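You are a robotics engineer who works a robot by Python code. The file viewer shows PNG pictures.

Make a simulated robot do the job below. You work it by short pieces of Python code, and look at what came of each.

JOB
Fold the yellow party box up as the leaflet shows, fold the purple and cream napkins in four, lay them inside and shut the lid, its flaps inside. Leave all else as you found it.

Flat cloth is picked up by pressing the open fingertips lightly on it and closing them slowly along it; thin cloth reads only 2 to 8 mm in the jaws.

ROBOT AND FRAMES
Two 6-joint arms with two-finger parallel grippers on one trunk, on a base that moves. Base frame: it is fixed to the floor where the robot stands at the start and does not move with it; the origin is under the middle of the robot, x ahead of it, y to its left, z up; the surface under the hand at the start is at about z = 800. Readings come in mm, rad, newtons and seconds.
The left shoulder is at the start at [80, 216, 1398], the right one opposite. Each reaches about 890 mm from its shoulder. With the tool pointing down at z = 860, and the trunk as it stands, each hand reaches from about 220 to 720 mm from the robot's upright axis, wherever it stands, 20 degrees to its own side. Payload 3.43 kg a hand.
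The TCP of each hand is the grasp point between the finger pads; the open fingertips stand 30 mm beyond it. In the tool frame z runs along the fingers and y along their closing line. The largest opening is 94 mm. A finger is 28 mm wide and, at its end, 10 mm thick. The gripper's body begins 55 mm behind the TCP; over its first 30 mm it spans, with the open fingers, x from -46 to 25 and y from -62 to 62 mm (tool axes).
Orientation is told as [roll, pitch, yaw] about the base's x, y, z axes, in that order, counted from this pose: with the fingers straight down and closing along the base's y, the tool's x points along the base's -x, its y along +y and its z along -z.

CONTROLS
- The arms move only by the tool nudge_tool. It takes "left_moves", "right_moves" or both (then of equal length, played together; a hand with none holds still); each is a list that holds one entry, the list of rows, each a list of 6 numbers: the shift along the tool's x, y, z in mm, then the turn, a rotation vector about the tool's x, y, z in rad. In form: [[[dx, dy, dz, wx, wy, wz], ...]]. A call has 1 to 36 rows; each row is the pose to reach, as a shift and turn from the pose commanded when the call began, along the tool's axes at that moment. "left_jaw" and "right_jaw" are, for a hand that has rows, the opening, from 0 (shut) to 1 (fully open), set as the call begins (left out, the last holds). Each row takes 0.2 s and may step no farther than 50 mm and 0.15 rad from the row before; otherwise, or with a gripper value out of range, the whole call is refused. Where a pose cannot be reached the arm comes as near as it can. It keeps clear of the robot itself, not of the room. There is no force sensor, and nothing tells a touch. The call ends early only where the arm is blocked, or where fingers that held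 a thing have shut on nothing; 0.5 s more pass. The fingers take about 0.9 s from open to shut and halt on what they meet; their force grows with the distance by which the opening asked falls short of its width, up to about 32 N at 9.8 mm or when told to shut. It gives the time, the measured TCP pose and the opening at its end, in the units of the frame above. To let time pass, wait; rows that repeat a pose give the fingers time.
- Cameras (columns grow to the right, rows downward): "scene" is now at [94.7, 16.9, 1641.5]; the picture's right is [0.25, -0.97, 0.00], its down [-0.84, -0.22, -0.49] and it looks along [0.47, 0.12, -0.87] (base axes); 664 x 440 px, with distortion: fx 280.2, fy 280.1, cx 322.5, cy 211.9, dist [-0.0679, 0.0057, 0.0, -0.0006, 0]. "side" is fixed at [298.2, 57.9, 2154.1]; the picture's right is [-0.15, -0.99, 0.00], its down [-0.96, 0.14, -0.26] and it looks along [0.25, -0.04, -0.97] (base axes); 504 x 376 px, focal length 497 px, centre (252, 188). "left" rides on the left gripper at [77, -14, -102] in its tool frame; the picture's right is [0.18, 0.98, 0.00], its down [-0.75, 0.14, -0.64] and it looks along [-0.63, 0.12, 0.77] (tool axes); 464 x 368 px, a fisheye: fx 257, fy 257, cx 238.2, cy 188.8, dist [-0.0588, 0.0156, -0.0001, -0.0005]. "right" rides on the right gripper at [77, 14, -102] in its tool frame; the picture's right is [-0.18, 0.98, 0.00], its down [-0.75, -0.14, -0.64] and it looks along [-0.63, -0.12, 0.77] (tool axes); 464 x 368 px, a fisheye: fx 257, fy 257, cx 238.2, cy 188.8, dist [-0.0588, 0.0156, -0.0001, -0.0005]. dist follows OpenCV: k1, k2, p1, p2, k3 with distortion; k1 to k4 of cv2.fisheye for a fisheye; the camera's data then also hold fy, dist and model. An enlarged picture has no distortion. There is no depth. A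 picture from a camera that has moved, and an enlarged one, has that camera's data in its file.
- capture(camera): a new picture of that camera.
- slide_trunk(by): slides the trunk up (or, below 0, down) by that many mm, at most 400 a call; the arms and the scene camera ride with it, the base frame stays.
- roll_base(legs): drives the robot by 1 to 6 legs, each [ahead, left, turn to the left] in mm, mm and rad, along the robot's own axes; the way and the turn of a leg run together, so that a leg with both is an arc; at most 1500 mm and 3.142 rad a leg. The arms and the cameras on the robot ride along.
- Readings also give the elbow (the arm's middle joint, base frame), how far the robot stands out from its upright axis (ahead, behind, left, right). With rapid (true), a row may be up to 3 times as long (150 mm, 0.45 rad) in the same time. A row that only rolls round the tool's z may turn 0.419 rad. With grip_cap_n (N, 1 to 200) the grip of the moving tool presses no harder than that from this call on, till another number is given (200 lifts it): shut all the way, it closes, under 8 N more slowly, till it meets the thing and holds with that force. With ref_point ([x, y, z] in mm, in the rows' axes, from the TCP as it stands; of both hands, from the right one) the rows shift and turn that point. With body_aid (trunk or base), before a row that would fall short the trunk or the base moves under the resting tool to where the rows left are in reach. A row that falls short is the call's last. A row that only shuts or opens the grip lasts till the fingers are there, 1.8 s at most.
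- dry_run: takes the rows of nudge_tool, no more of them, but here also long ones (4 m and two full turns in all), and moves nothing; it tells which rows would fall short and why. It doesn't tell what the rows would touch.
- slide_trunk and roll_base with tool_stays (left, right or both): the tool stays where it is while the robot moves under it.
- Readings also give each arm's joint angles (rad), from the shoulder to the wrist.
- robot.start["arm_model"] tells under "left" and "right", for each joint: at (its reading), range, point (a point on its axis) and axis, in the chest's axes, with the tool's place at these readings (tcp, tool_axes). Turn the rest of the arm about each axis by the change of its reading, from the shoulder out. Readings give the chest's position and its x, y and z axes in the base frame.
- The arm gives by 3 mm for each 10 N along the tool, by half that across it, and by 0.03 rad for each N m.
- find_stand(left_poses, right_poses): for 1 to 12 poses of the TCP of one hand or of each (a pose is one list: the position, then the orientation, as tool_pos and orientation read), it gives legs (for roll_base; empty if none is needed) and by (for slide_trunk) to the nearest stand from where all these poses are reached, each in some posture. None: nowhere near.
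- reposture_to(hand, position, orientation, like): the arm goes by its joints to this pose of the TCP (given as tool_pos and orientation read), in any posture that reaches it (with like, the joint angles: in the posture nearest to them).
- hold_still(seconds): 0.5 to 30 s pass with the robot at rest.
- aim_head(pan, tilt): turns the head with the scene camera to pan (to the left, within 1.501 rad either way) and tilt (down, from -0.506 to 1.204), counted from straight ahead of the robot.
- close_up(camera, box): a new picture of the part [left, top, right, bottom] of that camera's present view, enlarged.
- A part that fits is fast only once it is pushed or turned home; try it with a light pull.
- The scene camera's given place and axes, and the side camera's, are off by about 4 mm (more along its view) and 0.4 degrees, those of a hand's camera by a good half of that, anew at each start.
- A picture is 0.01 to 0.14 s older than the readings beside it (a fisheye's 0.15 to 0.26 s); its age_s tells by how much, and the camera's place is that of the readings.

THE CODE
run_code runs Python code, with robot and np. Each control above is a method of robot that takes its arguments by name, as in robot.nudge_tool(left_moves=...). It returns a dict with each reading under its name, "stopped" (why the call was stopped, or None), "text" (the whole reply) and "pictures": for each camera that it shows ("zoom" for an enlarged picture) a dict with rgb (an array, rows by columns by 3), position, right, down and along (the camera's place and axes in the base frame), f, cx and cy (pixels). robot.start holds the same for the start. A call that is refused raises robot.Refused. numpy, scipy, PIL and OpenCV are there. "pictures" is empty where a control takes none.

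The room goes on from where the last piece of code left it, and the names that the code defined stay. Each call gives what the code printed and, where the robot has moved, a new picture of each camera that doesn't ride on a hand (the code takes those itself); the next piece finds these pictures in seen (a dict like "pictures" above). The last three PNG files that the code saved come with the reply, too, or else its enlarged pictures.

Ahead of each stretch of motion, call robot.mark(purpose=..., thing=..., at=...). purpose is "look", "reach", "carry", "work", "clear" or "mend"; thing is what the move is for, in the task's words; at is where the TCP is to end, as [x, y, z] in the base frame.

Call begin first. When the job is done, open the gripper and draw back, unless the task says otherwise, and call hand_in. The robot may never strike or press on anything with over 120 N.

Request:
begin()

```text
The code runs in /workdir/runs/start0.
clock: 0.0
left_tool_pos: [464.9, 437.3, 941.4]
left_orientation: [0.0, 0.0, 0.0]
left_width: 94.0
left_joint angles: [0.524, 0.281, 0.0, 1.681, 0.0, -1.962, -0.524]
left_elbow: [198.0, 284.0, 1060.0]
right_tool_pos: [555.0, -27.6, 987.7]
right_orientation: [0.0, -0.002, 0.002]
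right_width: 94.0
right_joint angles: [-0.377, 0.496, 0.0, 1.496, 0.0, -1.99, 0.375]
right_elbow: [271.0, -140.0, 1097.0]
trunk travel left (down, up): [-729.0, 111.0]
robot x, y, heading: [0.2, -1.8, 0.002]
stands out: [610.0, 330.0, 500.0, 310.0]
chest position: [0.3, 0.1, 1397.9]
chest axes: [[1.0, 0.0, -0.0002], [0.0, 1.0, -0.0001], [0.0002, 0.0001, 1.0]]
head pan, tilt: [0.255, 1.061]
at 0 s; pictures: scene, side
```

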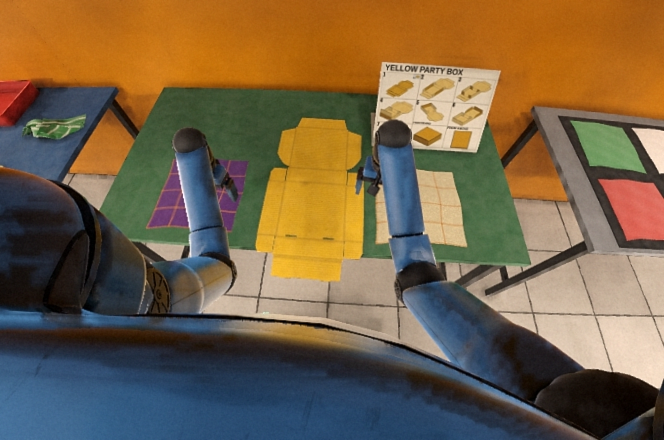

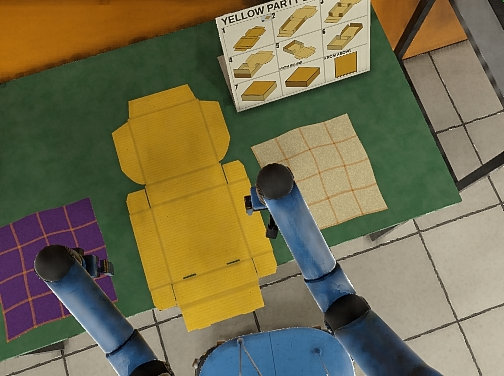

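```python
from PIL import Image
import json
def save(p,name,scale=1):
    im=Image.fromarray(p['rgb'])
    if scale!=1: im=im.resize((int(im.width*scale),int(im.height*scale)),Image.LANCZOS)
    im.save(name)
r=robot.close_up(camera='scene',box=[370,55,510,160]); print(r['text']); z1=r['pictures']['zoom']; save(z1,'a.png')
r=robot.close_up(camera='side',box=[205,0,385,120]); z2=r['pictures']['zoom'];save(z2,'b.png')
r=robot.close_up(camera='side',box=[90,70,310,340]); z3=r['pictures']['zoom'];save(z3,'c.png')
print(z1['rgb'].shape, {k:v for k,v in z1.items() if k!='rgb'})
print(robot.start.keys())
print(json.dumps(robot.start['arm_model']))
```

```text
3.87 times; it has an f, cx and cy of its own
(441, 664, 3) {'position': array([  94.7,   16.9, 1641.5]), 'right': array([ 0.2519, -0.9678,  0.    ]), 'down': array([-0.8448, -0.2199, -0.4878]), 'along': array([ 0.4721,  0.1228, -0.8729]), 'f': 1084.1, 'cx': -144.5, 'cy': 642.4, 'age_s': 0.044}
dict_keys(['stopped', 'text', 'clock', 'left_tool_pos', 'left_orientation', 'left_width', 'left_joint angles', 'left_elbow', 'right_tool_pos', 'right_orientation', 'right_width', 'right_joint angles', 'right_elbow', 'trunk travel left (down, up)', 'robot x, y, heading', 'stands out', 'chest position', 'chest axes', 'head pan, tilt', 'pictures', 'arm_model'])
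{"left": {"at": [0.52273, 0.28117, 0.0, 1.68005, 0.00035, -1.96105, -0.5229], "range": [[-1.8675, 1.8675], [-1.15192, 2.16421], [0.0, 0.0], [0.03491, 2.56563], [-2.86234, 2.86234], [-2.00713, 2.00713], [-3.00197, 3.00197]], "point": [[79.6, 215.5, 102.1], [79.7, 215.5, 0.2], [105.8, 230.6, -104.2], [197.7, 283.5, -337.7], [291.3, 337.4, -333.2], [464.3, 437.1, -251.0], [464.3, 437.1, -321.0]], "axis": [[-0.0002, -0.0001, 1.0], [0.4993, -0.8665, 0.0], [0.0, 0.0, 0.0], [0.4993, -0.8665, 0.0], [-0.8012, -0.4617, -0.3808], [0.4992, -0.8665, 0.0003], [-0.0005, 0.0, 1.0]], "slides": [false, false, false, false, false, false, false], "tcp": [464.4, 437.1, -456.0], "tool_axes": [[-1.0, 0.0002, -0.0005], [0.0002, 1.0, 0.0], [0.0005, 0.0, -1.0]]}, "right": {"at": [-0.37717, 0.49655, 0.0, 1.4954, -0.00035, -1.98968, 0.37525], "range": [[-1.8675, 1.8675], [-1.15192, 2.16421], [0.0, 0.0], [0.03491, 2.56563], [-2.86234, 2.86234], [-2.00713, 2.00713], [-3.00197, 3.00197]], "point": [[79.6, -215.8, 102.1], [79.7, -215.8, 0.2], [127.8, -196.7, -95.4], [270.5, -140.2, -300.8], [370.8, -100.4, -293.0], [554.0, -27.9, -204.7], [554.2, -27.8, -274.7]], "axis": [[0.0002, 0.0001, -1.0], [0.3683, -0.9297, 0.0], [0.0, 0.0, 0.0], [0.3683, -0.9297, 0.0], [0.8484, 0.3361, 0.409], [0.3682, -0.9298, 0.0004], [0.0025, 0.0006, -1.0]], "slides": [false, false, false, false, false, false, false], "tcp": [554.5, -27.7, -409.7], "tool_axes": [[-1.0, -0.0017, -0.0025], [-0.0017, 1.0, 0.0006], [0.0025, 0.0006, -1.0]]}}
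at 0 s; pictures: a.png, b.png, c.png
```

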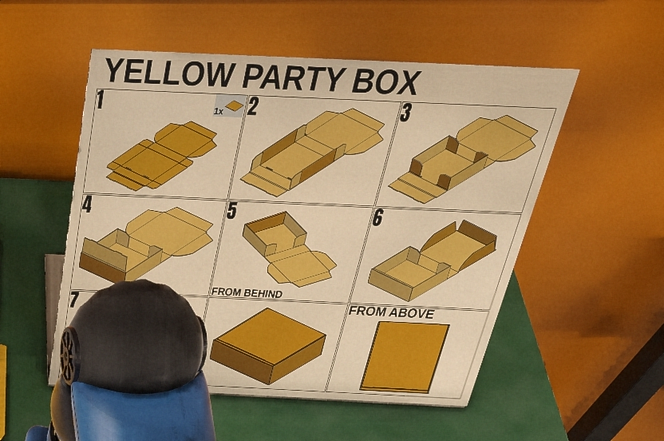

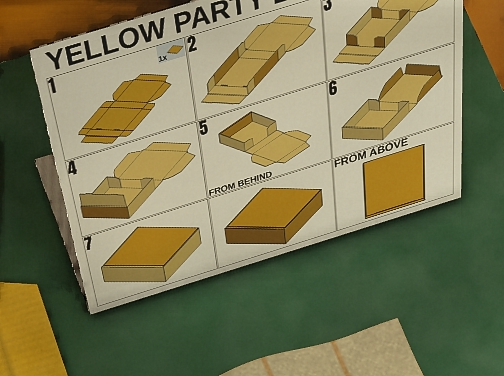

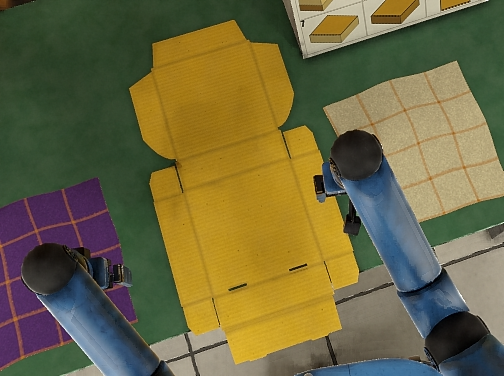

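```python
r=robot.close_up(camera='scene',box=[380,72,445,115]); save(r['pictures']['zoom'],'a.png',1.5);print(r['text'])
r=robot.close_up(camera='scene',box=[432,72,497,115]); save(r['pictures']['zoom'],'b.png',1.5)
r=robot.close_up(camera='scene',box=[380,98,445,141]); save(r['pictures']['zoom'],'c.png',1.5)
```

```text
9.50 times; it has an f, cx and cy of its own
at 0 s; pictures: a.png, b.png, c.png
```

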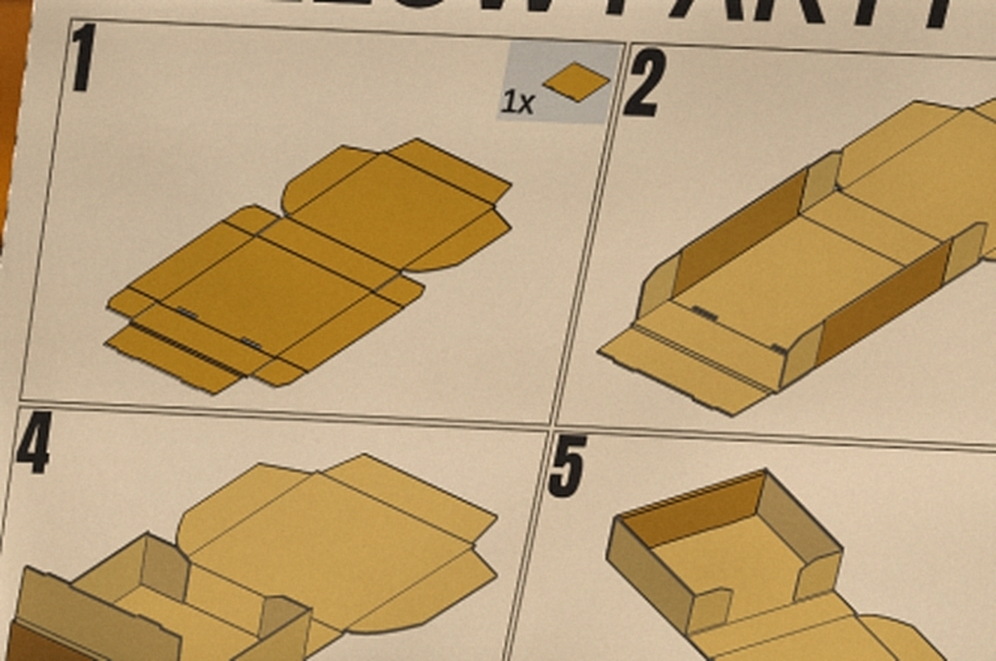

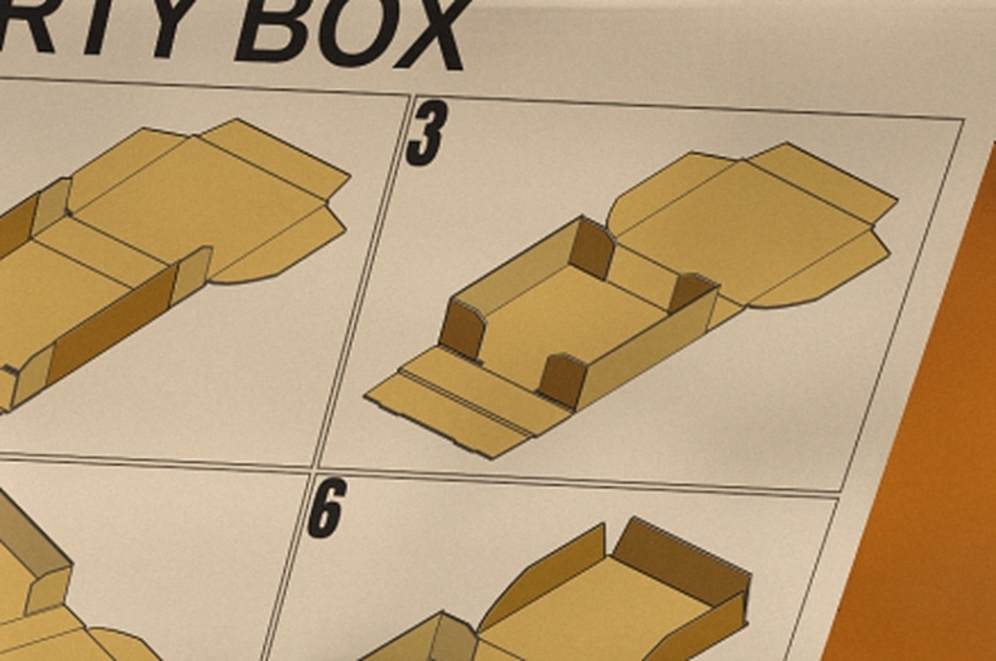

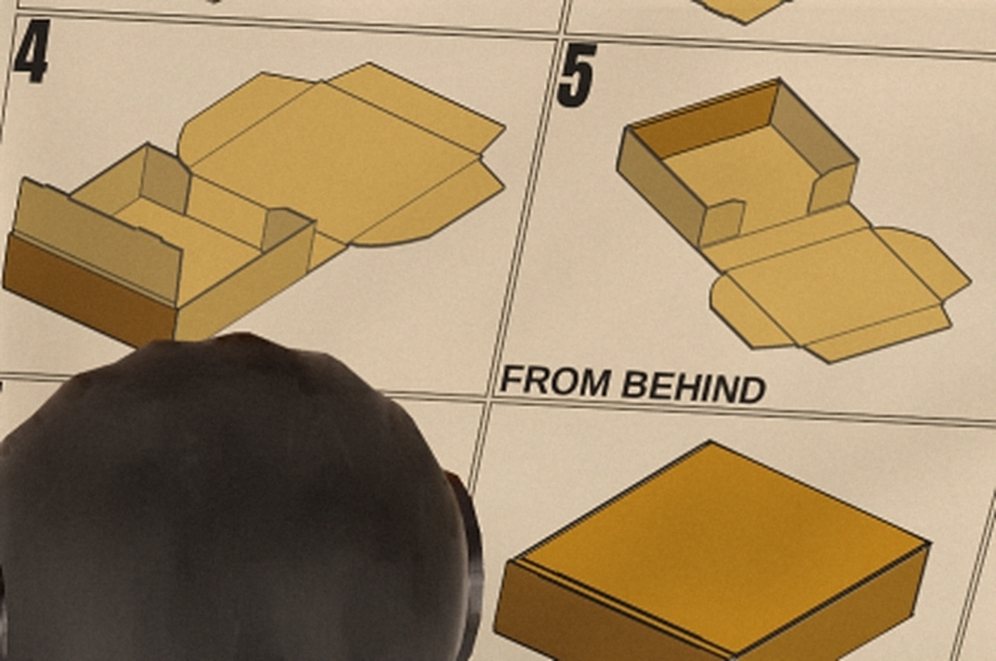

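```python
r=robot.close_up(camera='scene',box=[432,98,497,141]); save(r['pictures']['zoom'],'a.png',1.5);print(r['text'])
r=robot.close_up(camera='side',box=[222,15,306,78]); save(r['pictures']['zoom'],'b.png',2)
r=robot.close_up(camera='side',box=[290,0,374,63]); save(r['pictures']['zoom'],'c.png',2)
```

```text
9.42 times; it has an f, cx and cy of its own
at 0 s; pictures: a.png, b.png, c.png
```

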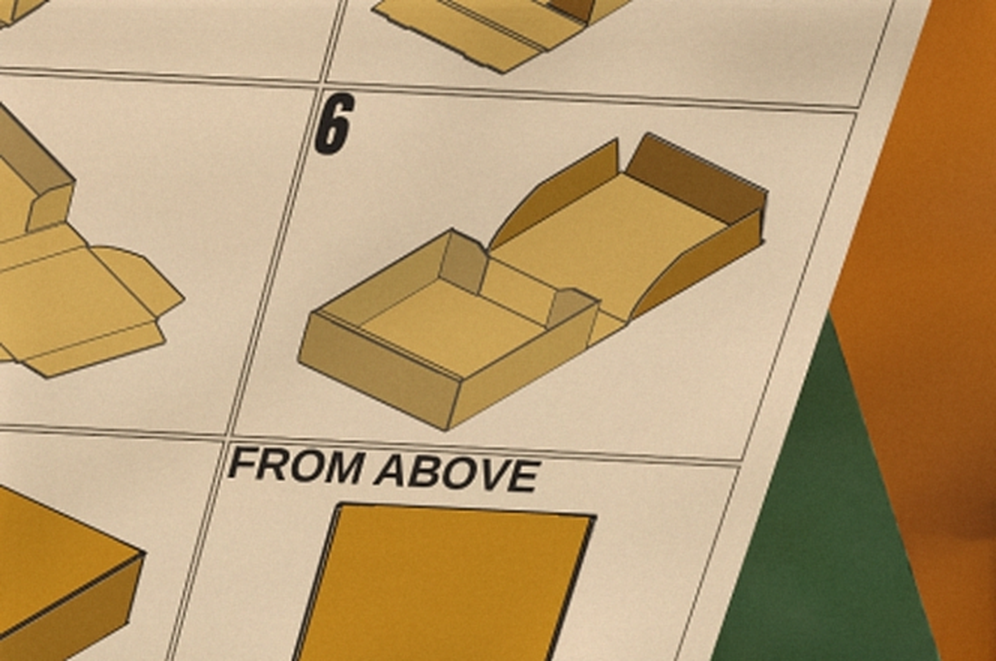

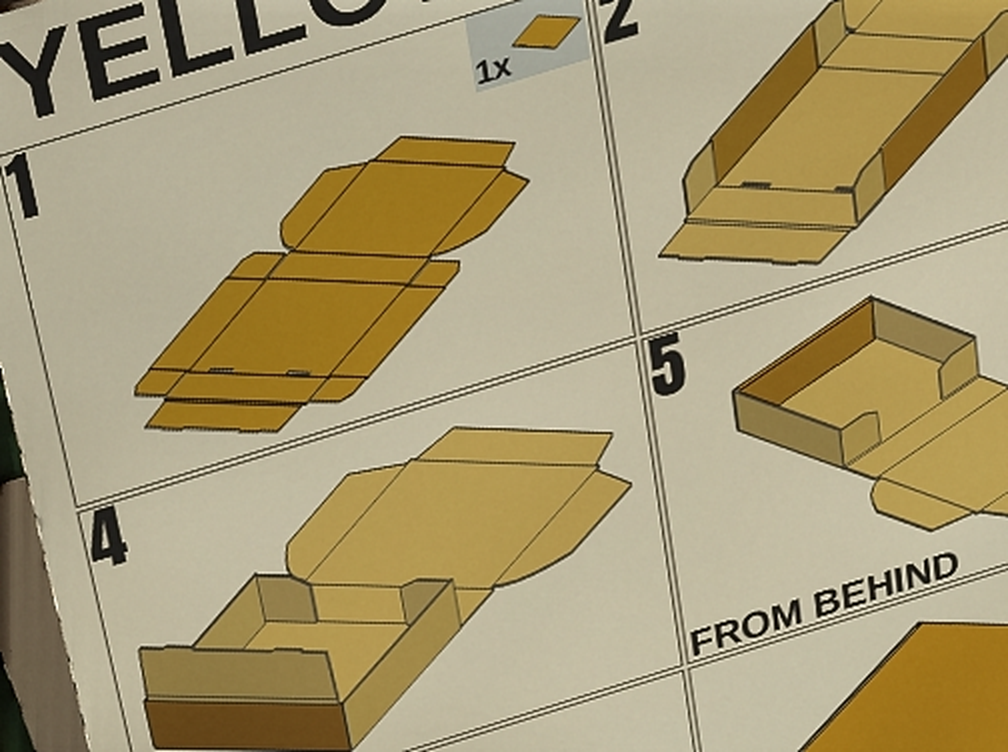

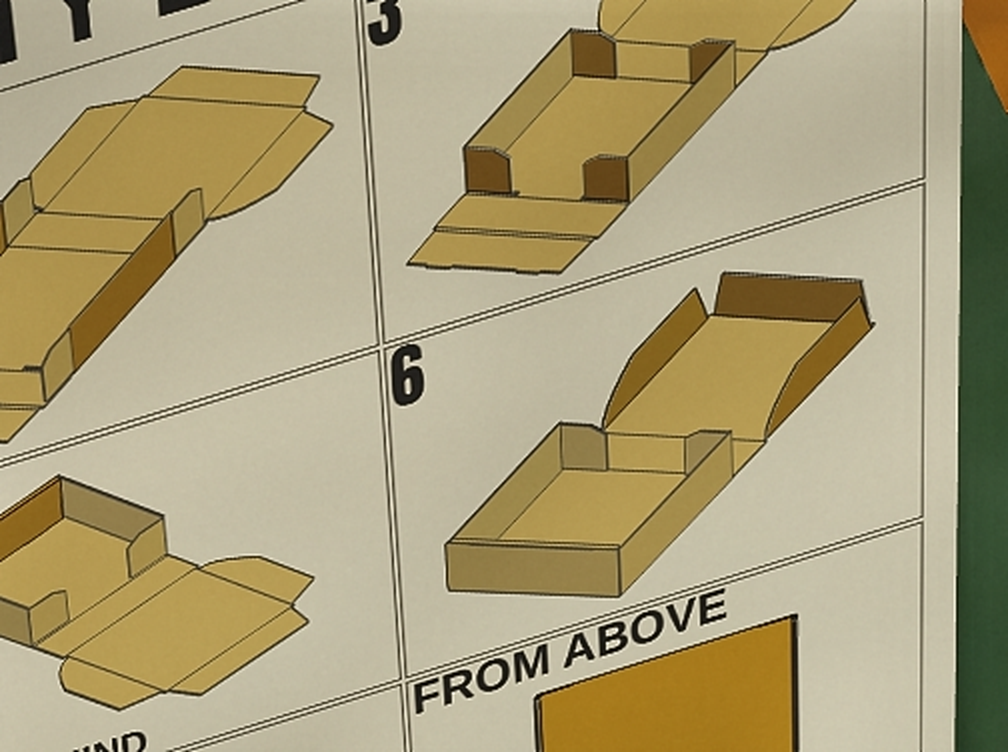

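```python
import cv2
from scipy.spatial.transform import Rotation as Rot
def proj(p,P):
    P=np.atleast_2d(np.array(P,float))-np.array(p['position'])
    X=P@np.array(p['right']);Y=P@np.array(p['down']);Z=P@np.array(p['along'])
    fx=p['f'];fy=p.get('fy',fx)
    d=p.get('dist',None)
    if d is None: 
        x,y=X/Z,Y/Z
    elif 'fish' in str(p.get('model','')):
        r=np.hypot(X,Y);th=np.arctan2(r,Z);thd=th*(1+d[0]*th**2+d[1]*th**4+d[2]*th**6+d[3]*th**8)
        x=X/np.maximum(r,1e-9)*thd;y=Y/np.maximum(r,1e-9)*thd
    else:
        x,y=X/Z,Y/Z;r2=x*x+y*y;k=1+d[0]*r2+d[1]*r2*r2+d[4]*r2**3
        x,y=x*k+2*d[2]*x*y+d[3]*(r2+2*x*x), y*k+d[2]*(r2+2*y*y)+2*d[3]*x*y
    return np.stack([fx*x+p['cx'],fy*y+p['cy']],1)
def ray(p,u,v):
    fx=p['f'];fy=p.get('fy',fx);d=p.get('dist',None)
    x=(u-p['cx'])/fx;y=(v-p['cy'])/fy
    if d is None: c=np.array([x,y,1])
    elif 'fish' in str(p.get('model','')):
        thd=np.hypot(x,y);th=thd
        for i in range(20): th=thd/(1+d[0]*th**2+d[1]*th**4+d[2]*th**6+d[3]*th**8)
        c=np.array([x/max(thd,1e-9)*np.sin(th),y/max(thd,1e-9)*np.sin(th),np.cos(th)])
    else:
        q=cv2.undistortPoints(np.array([[[u,v]]],float),np.array([[fx,0,p['cx']],[0,fy,p['cy']],[0,0,1]]),np.array(d,float))[0,0]
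        c=np.array([q[0],q[1],1])
    w=c[0]*np.array(p['right'])+c[1]*np.array(p['down'])+c[2]*np.array(p['along'])
    return np.array(p['position'],float),w/np.linalg.norm(w)
def hit(p,u,v,z):
    o,w=ray(p,u,v);return o+w*(z-o[2])/w[2]
def tri(obs):
    A=np.zeros((3,3));b=np.zeros(3);R=[]
    for p,u,v in obs:
        o,w=ray(p,u,v);M=np.eye(3)-np.outer(w,w);A+=M;b+=M@o;R.append((o,M))
    X=np.linalg.solve(A,b);return X,[float(np.linalg.norm(M@(X-o))) for o,M in R]
pl=robot.capture(camera='left')['pictures']['left'];pr=robot.capture(camera='right')['pictures']['right']
print({k:v for k,v in pl.items() if k!='rgb'})
print({k:v for k,v in robot.start['pictures']['scene'].items() if k!='rgb'})
save(pl,'a.png',2);save(pr,'b.png',2)
zs=robot.close_up(camera='scene',box=[235,110,385,290])['pictures']['zoom'];save(zs,'c.png',2)
print(zs['rgb'].shape)
```

```text
{'position': array([ 388. ,  422.8, 1043.2]), 'right': array([-0.1834,  0.983 , -0.001 ]), 'down': array([0.754 , 0.1413, 0.6415]), 'along': array([ 0.6308,  0.1168, -0.7671]), 'f': 257.0, 'cx': 238.2, 'cy': 188.8, 'fy': 257.0, 'dist': array([-0.0588,  0.0156, -0.0001, -0.0005]), 'model': 'fisheye', 'age_s': 0.247}
{'position': array([  94.7,   16.9, 1641.5]), 'right': array([ 0.2519, -0.9678,  0.    ]), 'down': array([-0.8448, -0.2199, -0.4878]), 'along': array([ 0.4721,  0.1228, -0.8729]), 'f': 280.2, 'cx': 322.5, 'cy': 211.9, 'fy': 280.1, 'dist': array([-0.0679,  0.0057,  0.    , -0.0006,  0.    ]), 'model': 'radial', 'age_s': 0.044}
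(441, 664, 3)
at 0 s; pictures: a.png, b.png, c.png
```

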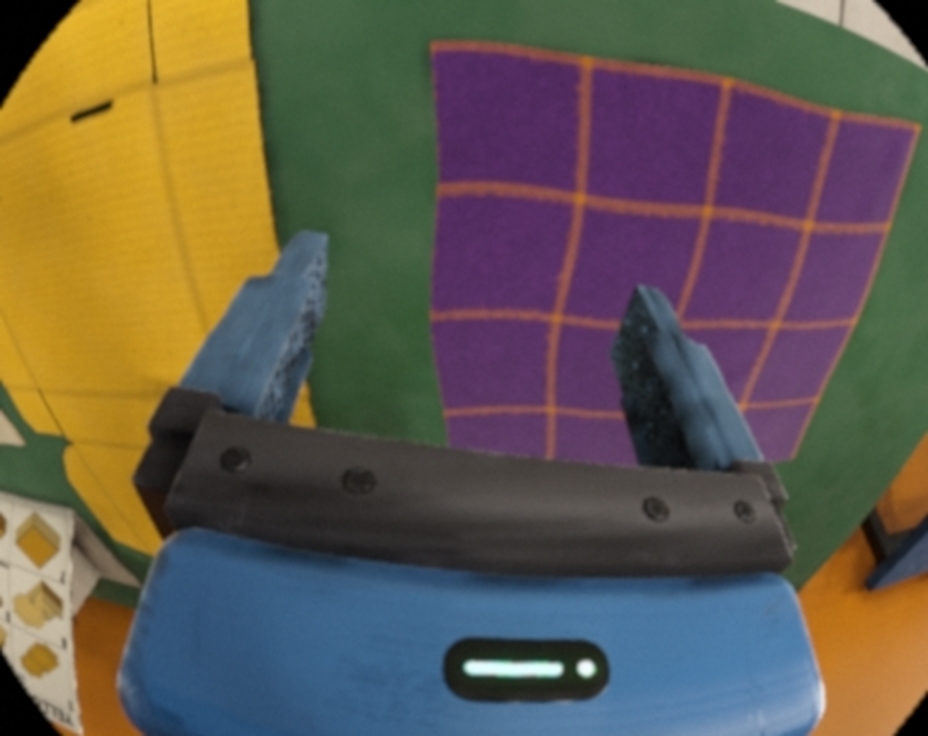

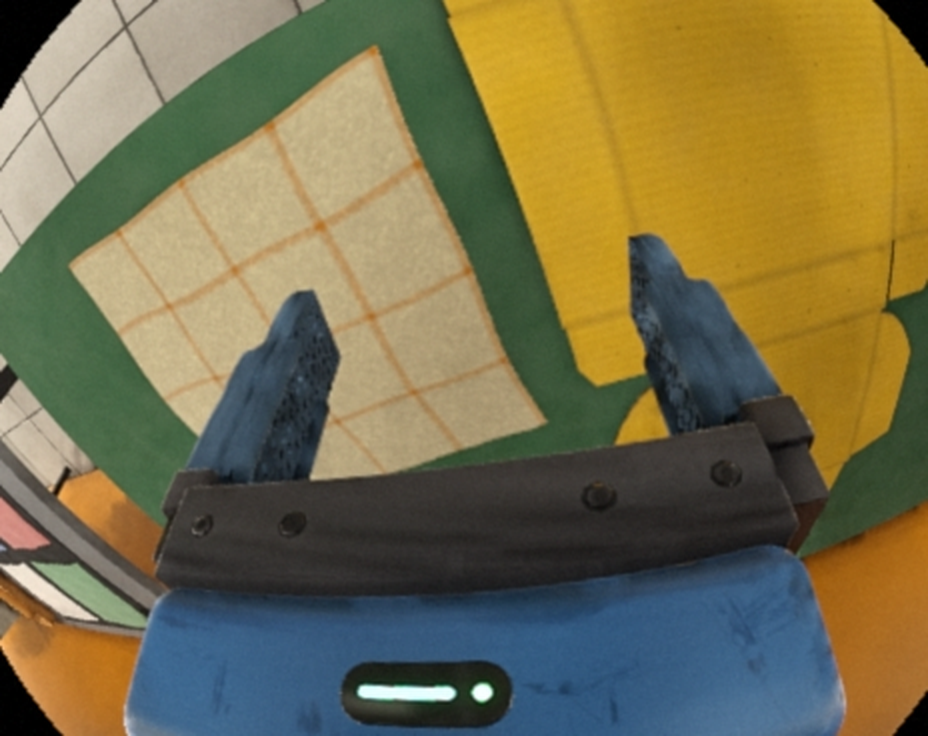

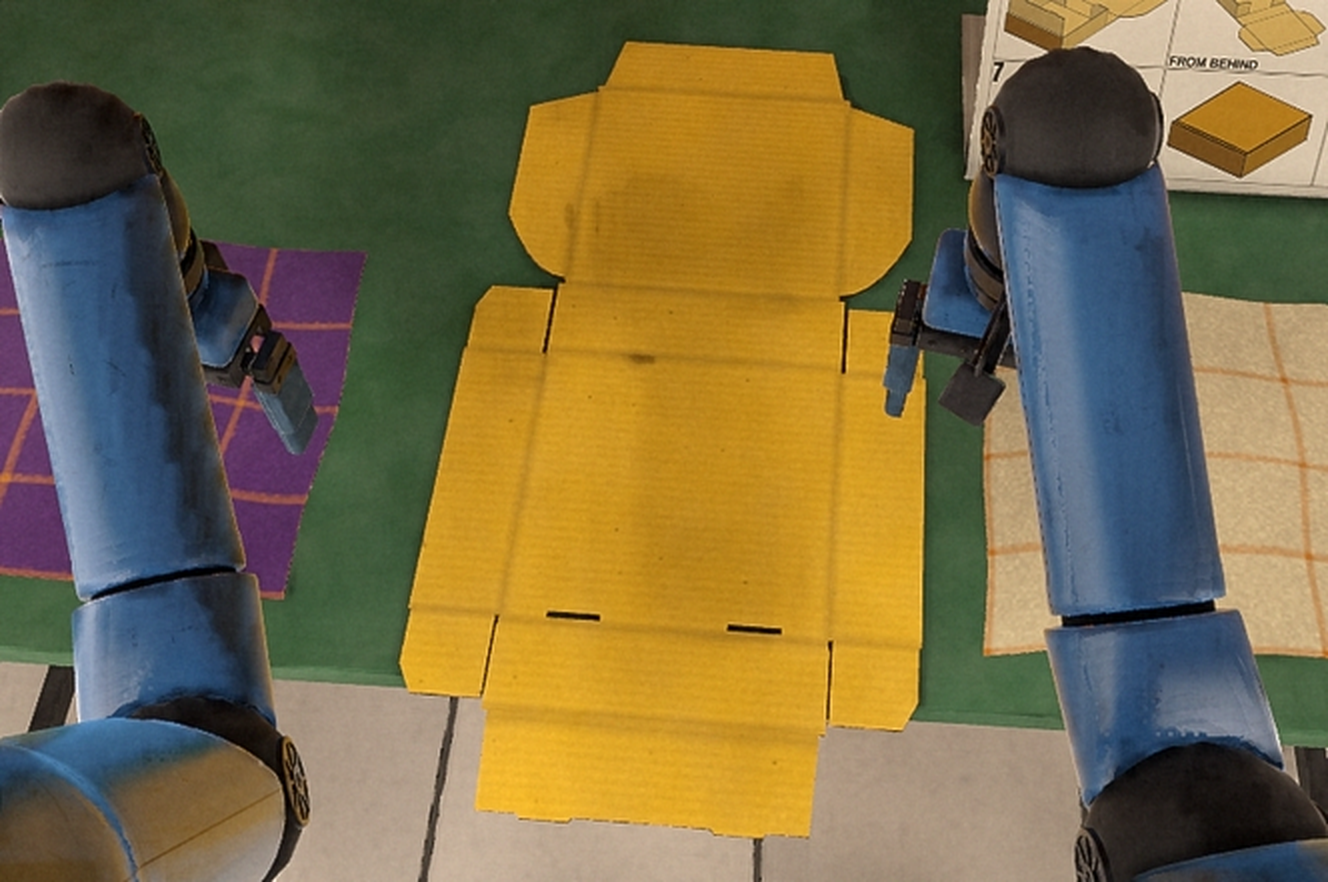

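```python
from PIL import ImageDraw
def rect(p,z,xr,yr,s=2,ang=0,org=(0,0),grid=50):
    # image: up=+x, left=+y in a frame rotated by ang about org
    W=int((yr[1]-yr[0])*s);H=int((xr[1]-xr[0])*s)
    jj,ii=np.meshgrid(np.arange(W),np.arange(H))
    x=xr[1]-ii/s;y=yr[1]-jj/s
    c,sn=np.cos(ang),np.sin(ang)
    P=np.stack([org[0]+c*x-sn*y,org[1]+sn*x+c*y,np.full(x.shape,z,float)],-1).reshape(-1,3)
    uv=proj(p,P).reshape(H,W,2).astype(np.float32)
    im=cv2.remap(p['rgb'],uv[...,0],uv[...,1],cv2.INTER_CUBIC)
    I=Image.fromarray(im)
    if grid:
        d=ImageDraw.Draw(I,'RGBA')
        for gx in range(int(np.ceil(xr[0]/grid))*grid,int(xr[1])+1,grid):
            d.line([(0,(xr[1]-gx)*s),(W,(xr[1]-gx)*s)],fill=(255,255,255,70));d.text((2,(xr[1]-gx)*s),str(gx),fill=(255,255,255,255))
        for gy in range(int(np.ceil(yr[0]/grid))*grid,int(yr[1])+1,grid):
            d.line([((yr[1]-gy)*s,0),((yr[1]-gy)*s,H)],fill=(255,255,255,70));d.text(((yr[1]-gy)*s+2,2),str(gy),fill=(255,255,255,255))
    return I
zside=robot.close_up(camera='side',box=[90,70,310,340])['pictures']['zoom']
rect(zs,800,(200,900),(-100,400),1.6).save('a.png')
rect(zside,800,(200,900),(-100,400),1.6).save('b.png')
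a=np.array(rect(pl,800,(200,900),(-100,400),1.2));b=np.array(rect(pr,800,(200,900),(-100,400),1.2))
Image.fromarray(np.hstack([a,b])).save('c.png')
```

```text
at 0 s; pictures: a.png, b.png, c.png
```

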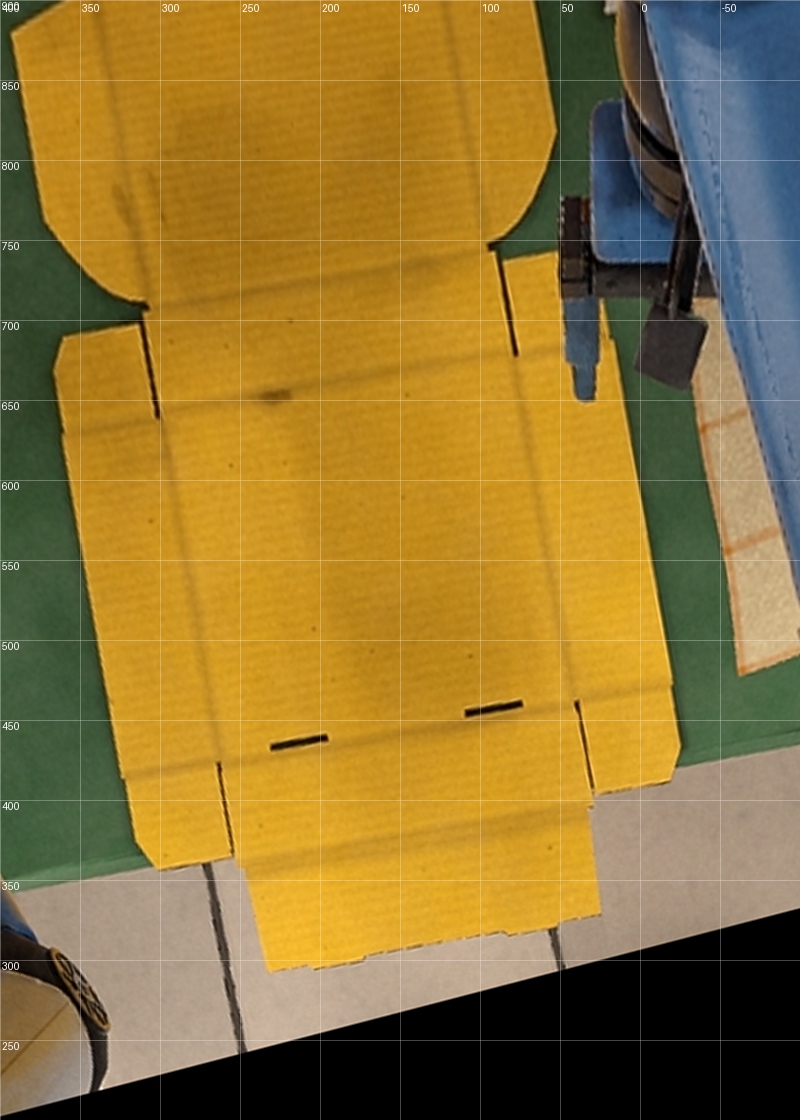

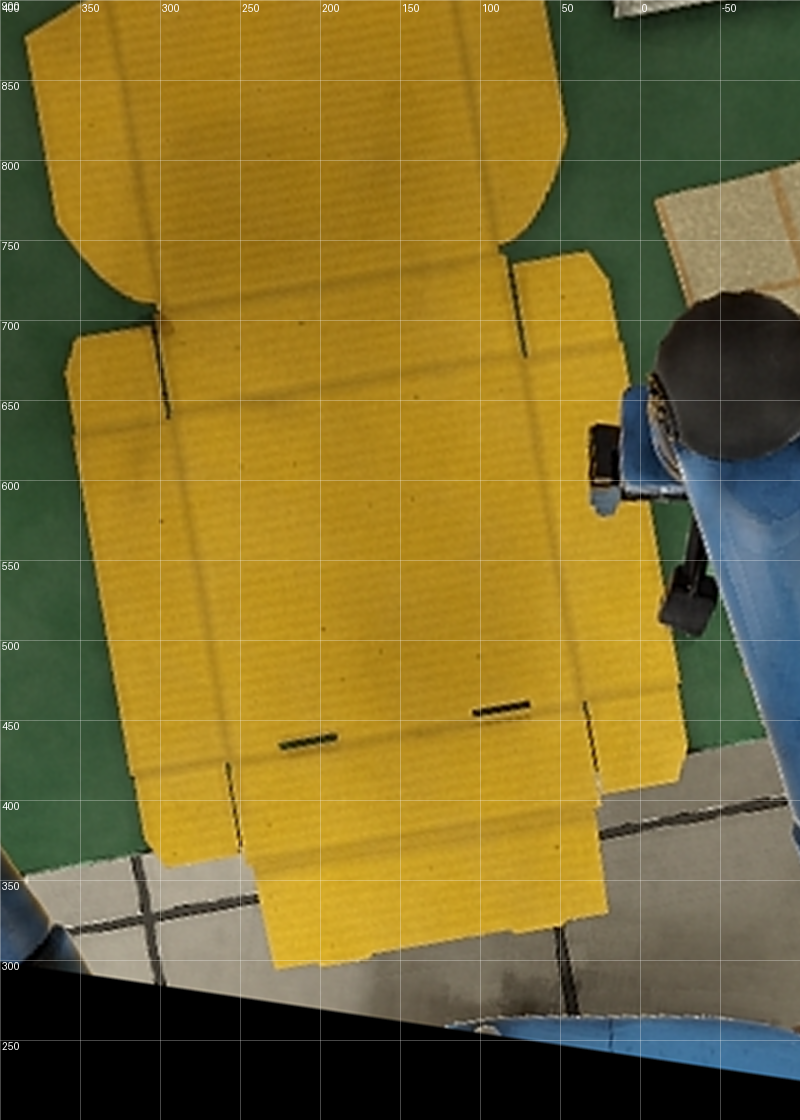

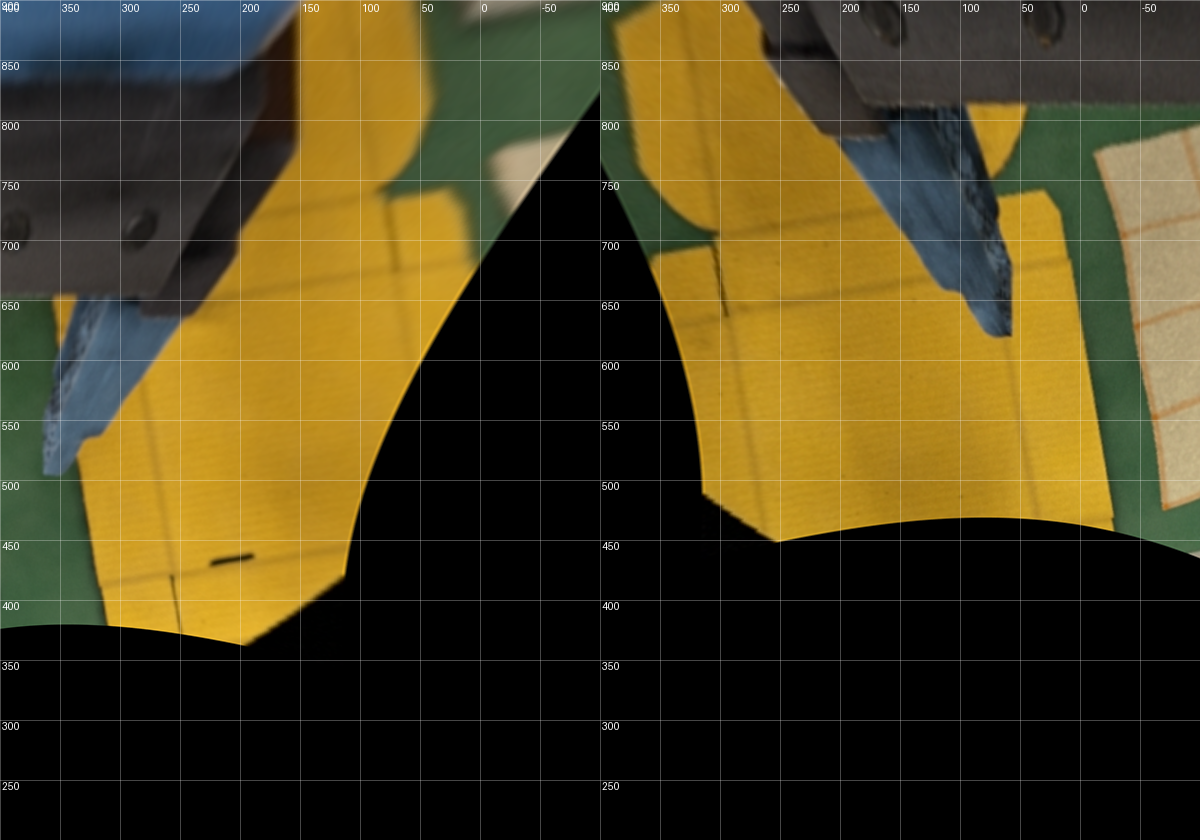

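```python
ANG=np.radians(9.8);ORG=(441.0,146.5)
def mosaic(cam,z,xr,yr,s,ang=None,org=None,grid=20,tile=220):
    ang=ANG if ang is None else ang; org=ORG if org is None else org
    base=robot.capture(camera=cam)['pictures'][cam]
    c,sn=np.cos(ang),np.sin(ang)
    P=[[org[0]+c*x-sn*y,org[1]+sn*x+c*y,z] for x in np.linspace(*xr,3) for y in np.linspace(*yr,3)]
    uv=proj(base,P);H,W=base['rgb'].shape[:2]
    b=[max(0,uv[:,0].min()-2),max(0,uv[:,1].min()-2),min(W,uv[:,0].max()+2),min(H,uv[:,1].max()+2)]
    zz=robot.close_up(camera=cam,box=[int(v) for v in b])['pictures']['zoom']
    return rect(zz,z,xr,yr,s,ang,org,grid)
mosaic('side',802,(-150,80),(-190,190),3).save('a.png')
mosaic('side',802,(180,330),(-190,190),3).save('b.png')
mosaic('side',802,(300,580),(-190,190),3).save('c.png')
```

```text
at 0 s; pictures: a.png, b.png, c.png
```

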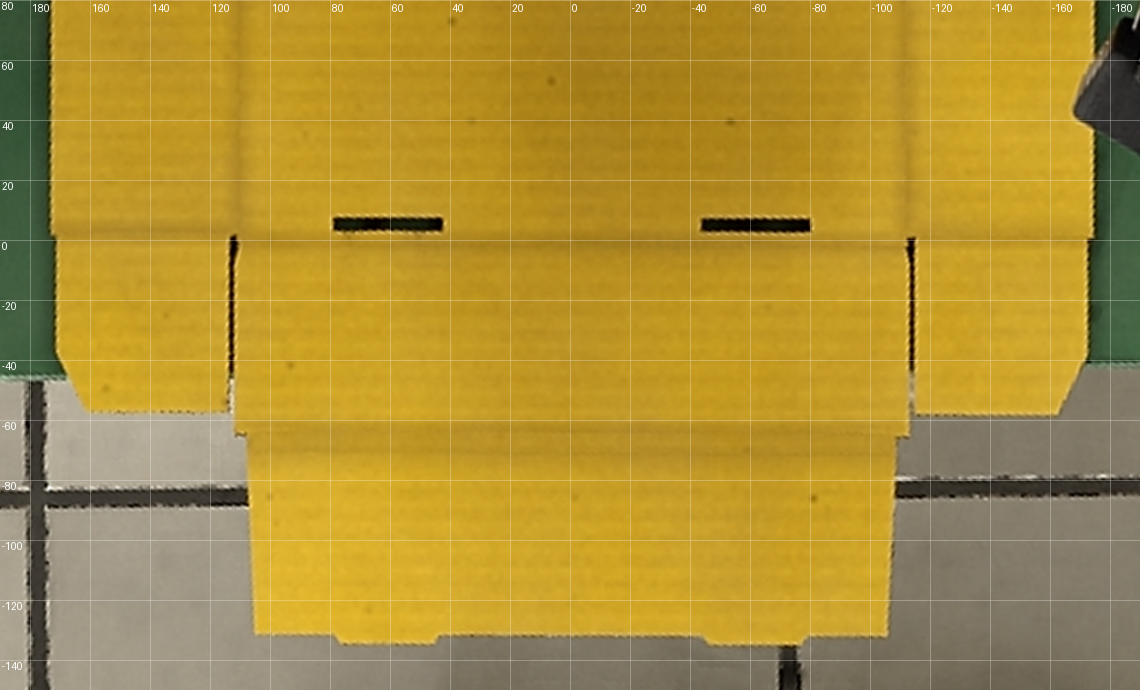

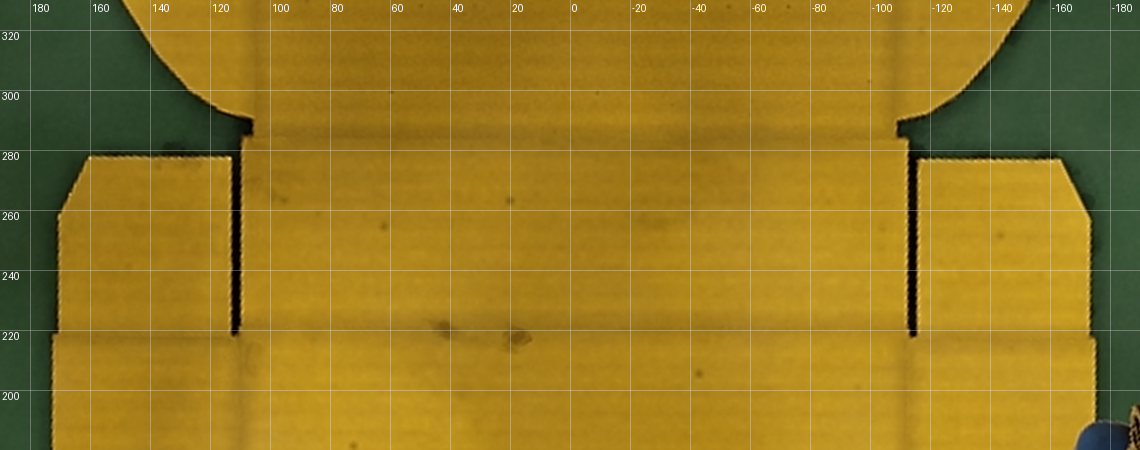

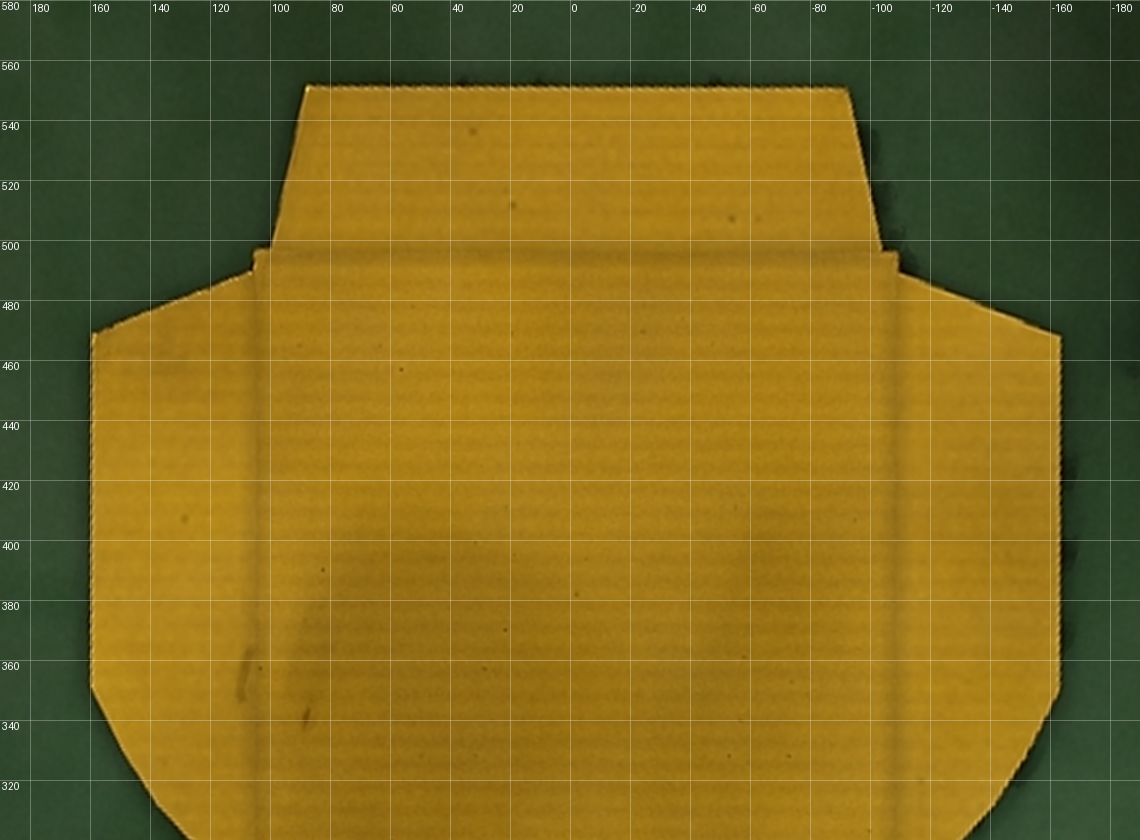

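```python
def B(u,v,z=0.0):
    c,s=np.cos(ANG),np.sin(ANG);return np.array([ORG[0]+c*u-s*v,ORG[1]+s*u+c*v,z])
def toB(P):
    c,s=np.cos(ANG),np.sin(ANG);dx=P[0]-ORG[0];dy=P[1]-ORG[1];return np.array([c*dx+s*dy,-s*dx+c*dy,P[2]])
def hcat(ims):
    H=max(i.height for i in ims);W=sum(i.width for i in ims);o=Image.new('RGB',(W,H));x=0
    for i in ims:o.paste(i,(x,0));x+=i.width
    return o
def vcat(ims):
    H=sum(i.height for i in ims);W=max(i.width for i in ims);o=Image.new('RGB',(W,H));y=0
    for i in ims:o.paste(i,(0,y));y+=i.height
    return o
hcat([mosaic(c,802,(200,380),(90,190),4) for c in ['side','scene','right']]).save('a.png')
hcat([mosaic(c,802,(200,380),(-190,-90),4) for c in ['side','left','right']]).save('b.png')
hcat([mosaic(c,802,(-40,40),(30,190),3) for c in ['side','scene','left']]).save('c.png')
```

```text
at 0 s; pictures: a.png, b.png, c.png
```

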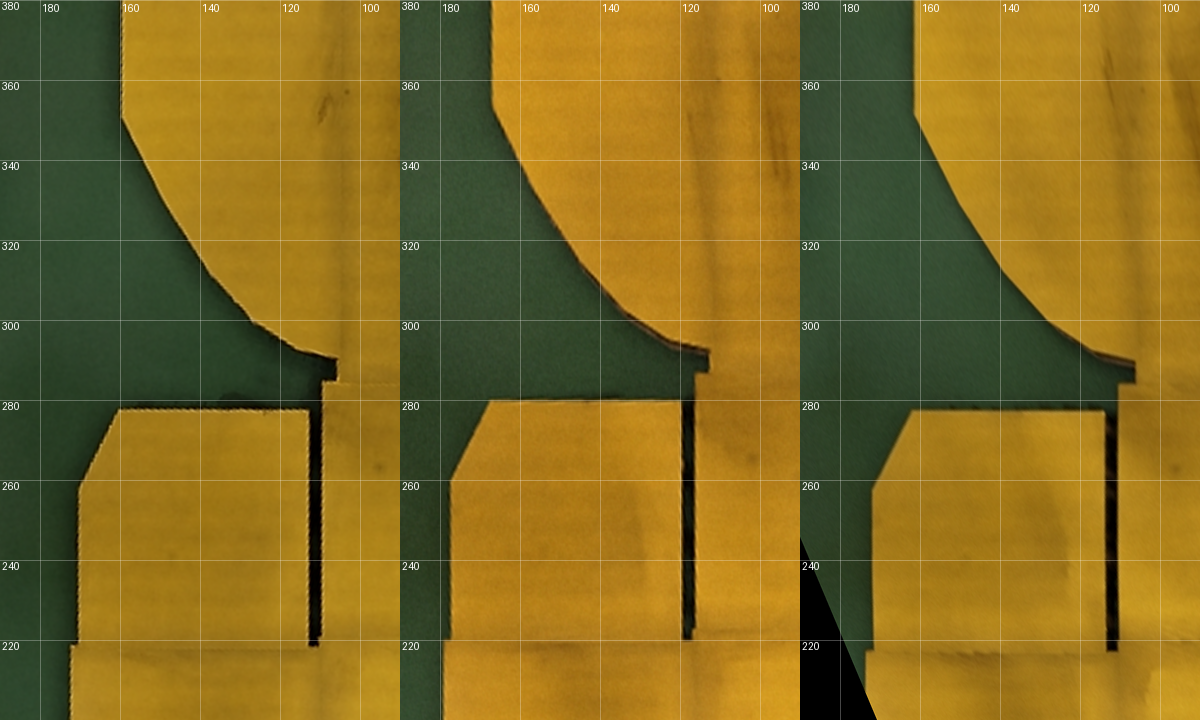

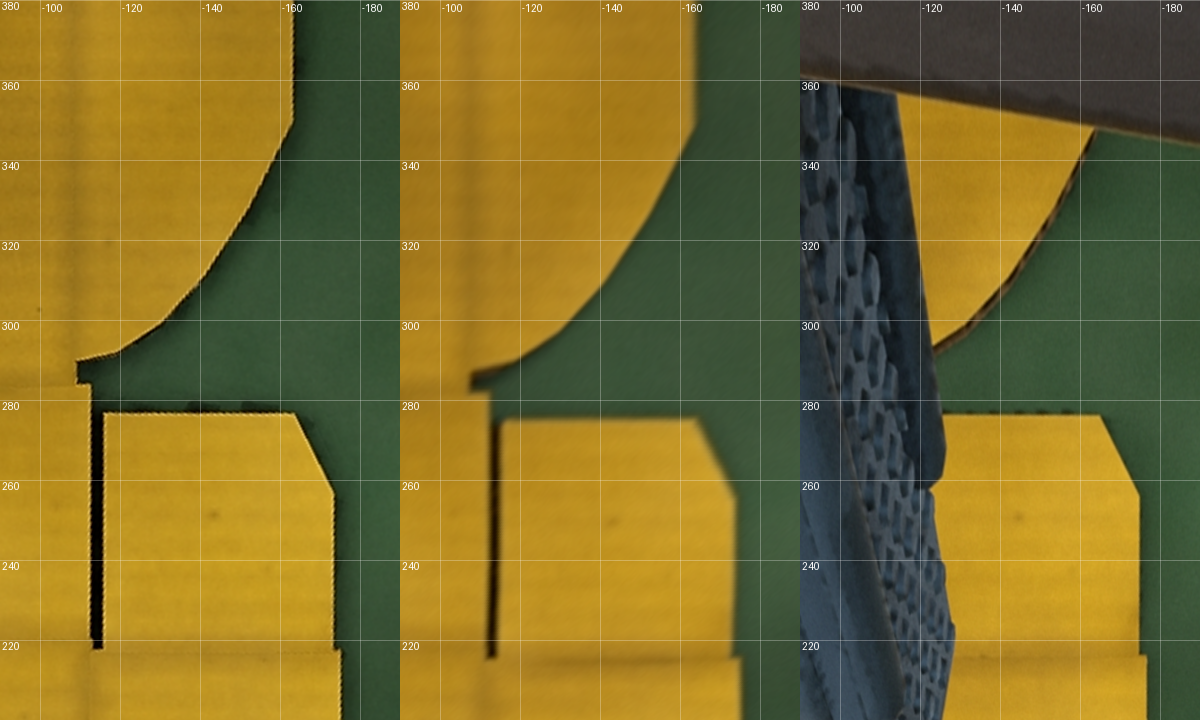

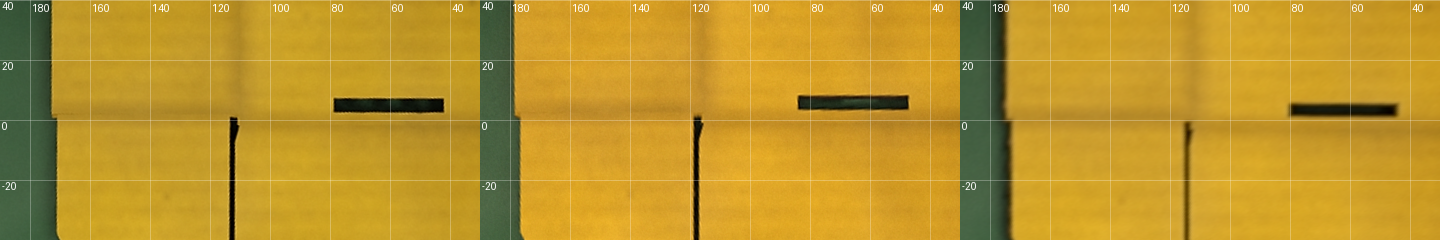

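```python
o=B(-1.3,0.8);ORG=(o[0],o[1]);ANG=np.radians(9.45);print(ORG)
sc=robot.capture(camera='scene')['pictures']['scene']
mosaic('scene',801,(-200,750),(-750,750),0.9,grid=100).save('a.png')
hcat([mosaic('left',801,(-60,340),(170,570),1.6,grid=50),mosaic('side',801,(-60,340),(-570,-170),1.6,grid=50)]).save('b.png')
AM=robot.start['arm_model']
def fk_chest(side,q,full=False):
    m=AM[side];R=np.eye(3);t=np.zeros(3);pts=[]
    for i in range(7):
        a=np.array(m['axis'][i]);p=np.array(m['point'][i])
        pts.append(R@p+t)
        if i==2: continue
        Ri=Rot.from_rotvec(a/np.linalg.norm(a)*(q[i]-m['at'][i])).as_matrix()
        t=R@(p-Ri@p)+t;R=R@Ri
    P=R@np.array(m['tcp'])+t;Rt=R@np.array(m['tool_axes']).T
    return (P,Rt,pts) if full else (P,Rt)
print(fk_chest('left',AM['left']['at'],True))
r=robot.dry_run(left_moves=[[[0,0,10,0,0,0]]]);print(r)
```

```text
(np.float64(439.5828021326386), np.float64(147.06705396987095))
(array([ 464.4,  437.1, -456. ]), array([[-1.e+00,  2.e-04,  5.e-04],
       [ 2.e-04,  1.e+00,  0.e+00],
       [-5.e-04,  0.e+00, -1.e+00]]), [array([ 79.6, 215.5, 102.1]), array([7.970e+01, 2.155e+02, 2.000e-01]), array([ 105.8,  230.6, -104.2]), array([ 197.7,  283.5, -337.7]), array([ 291.3,  337.4, -333.2]), array([ 464.3,  437.1, -251. ]), array([ 464.3,  437.1, -321. ])])
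{'stopped': None, 'text': 'every row is in reach', 'every row is in reach': '', 'pictures': {}}
at 0 s; pictures: scene, side, a.png, b.png
```

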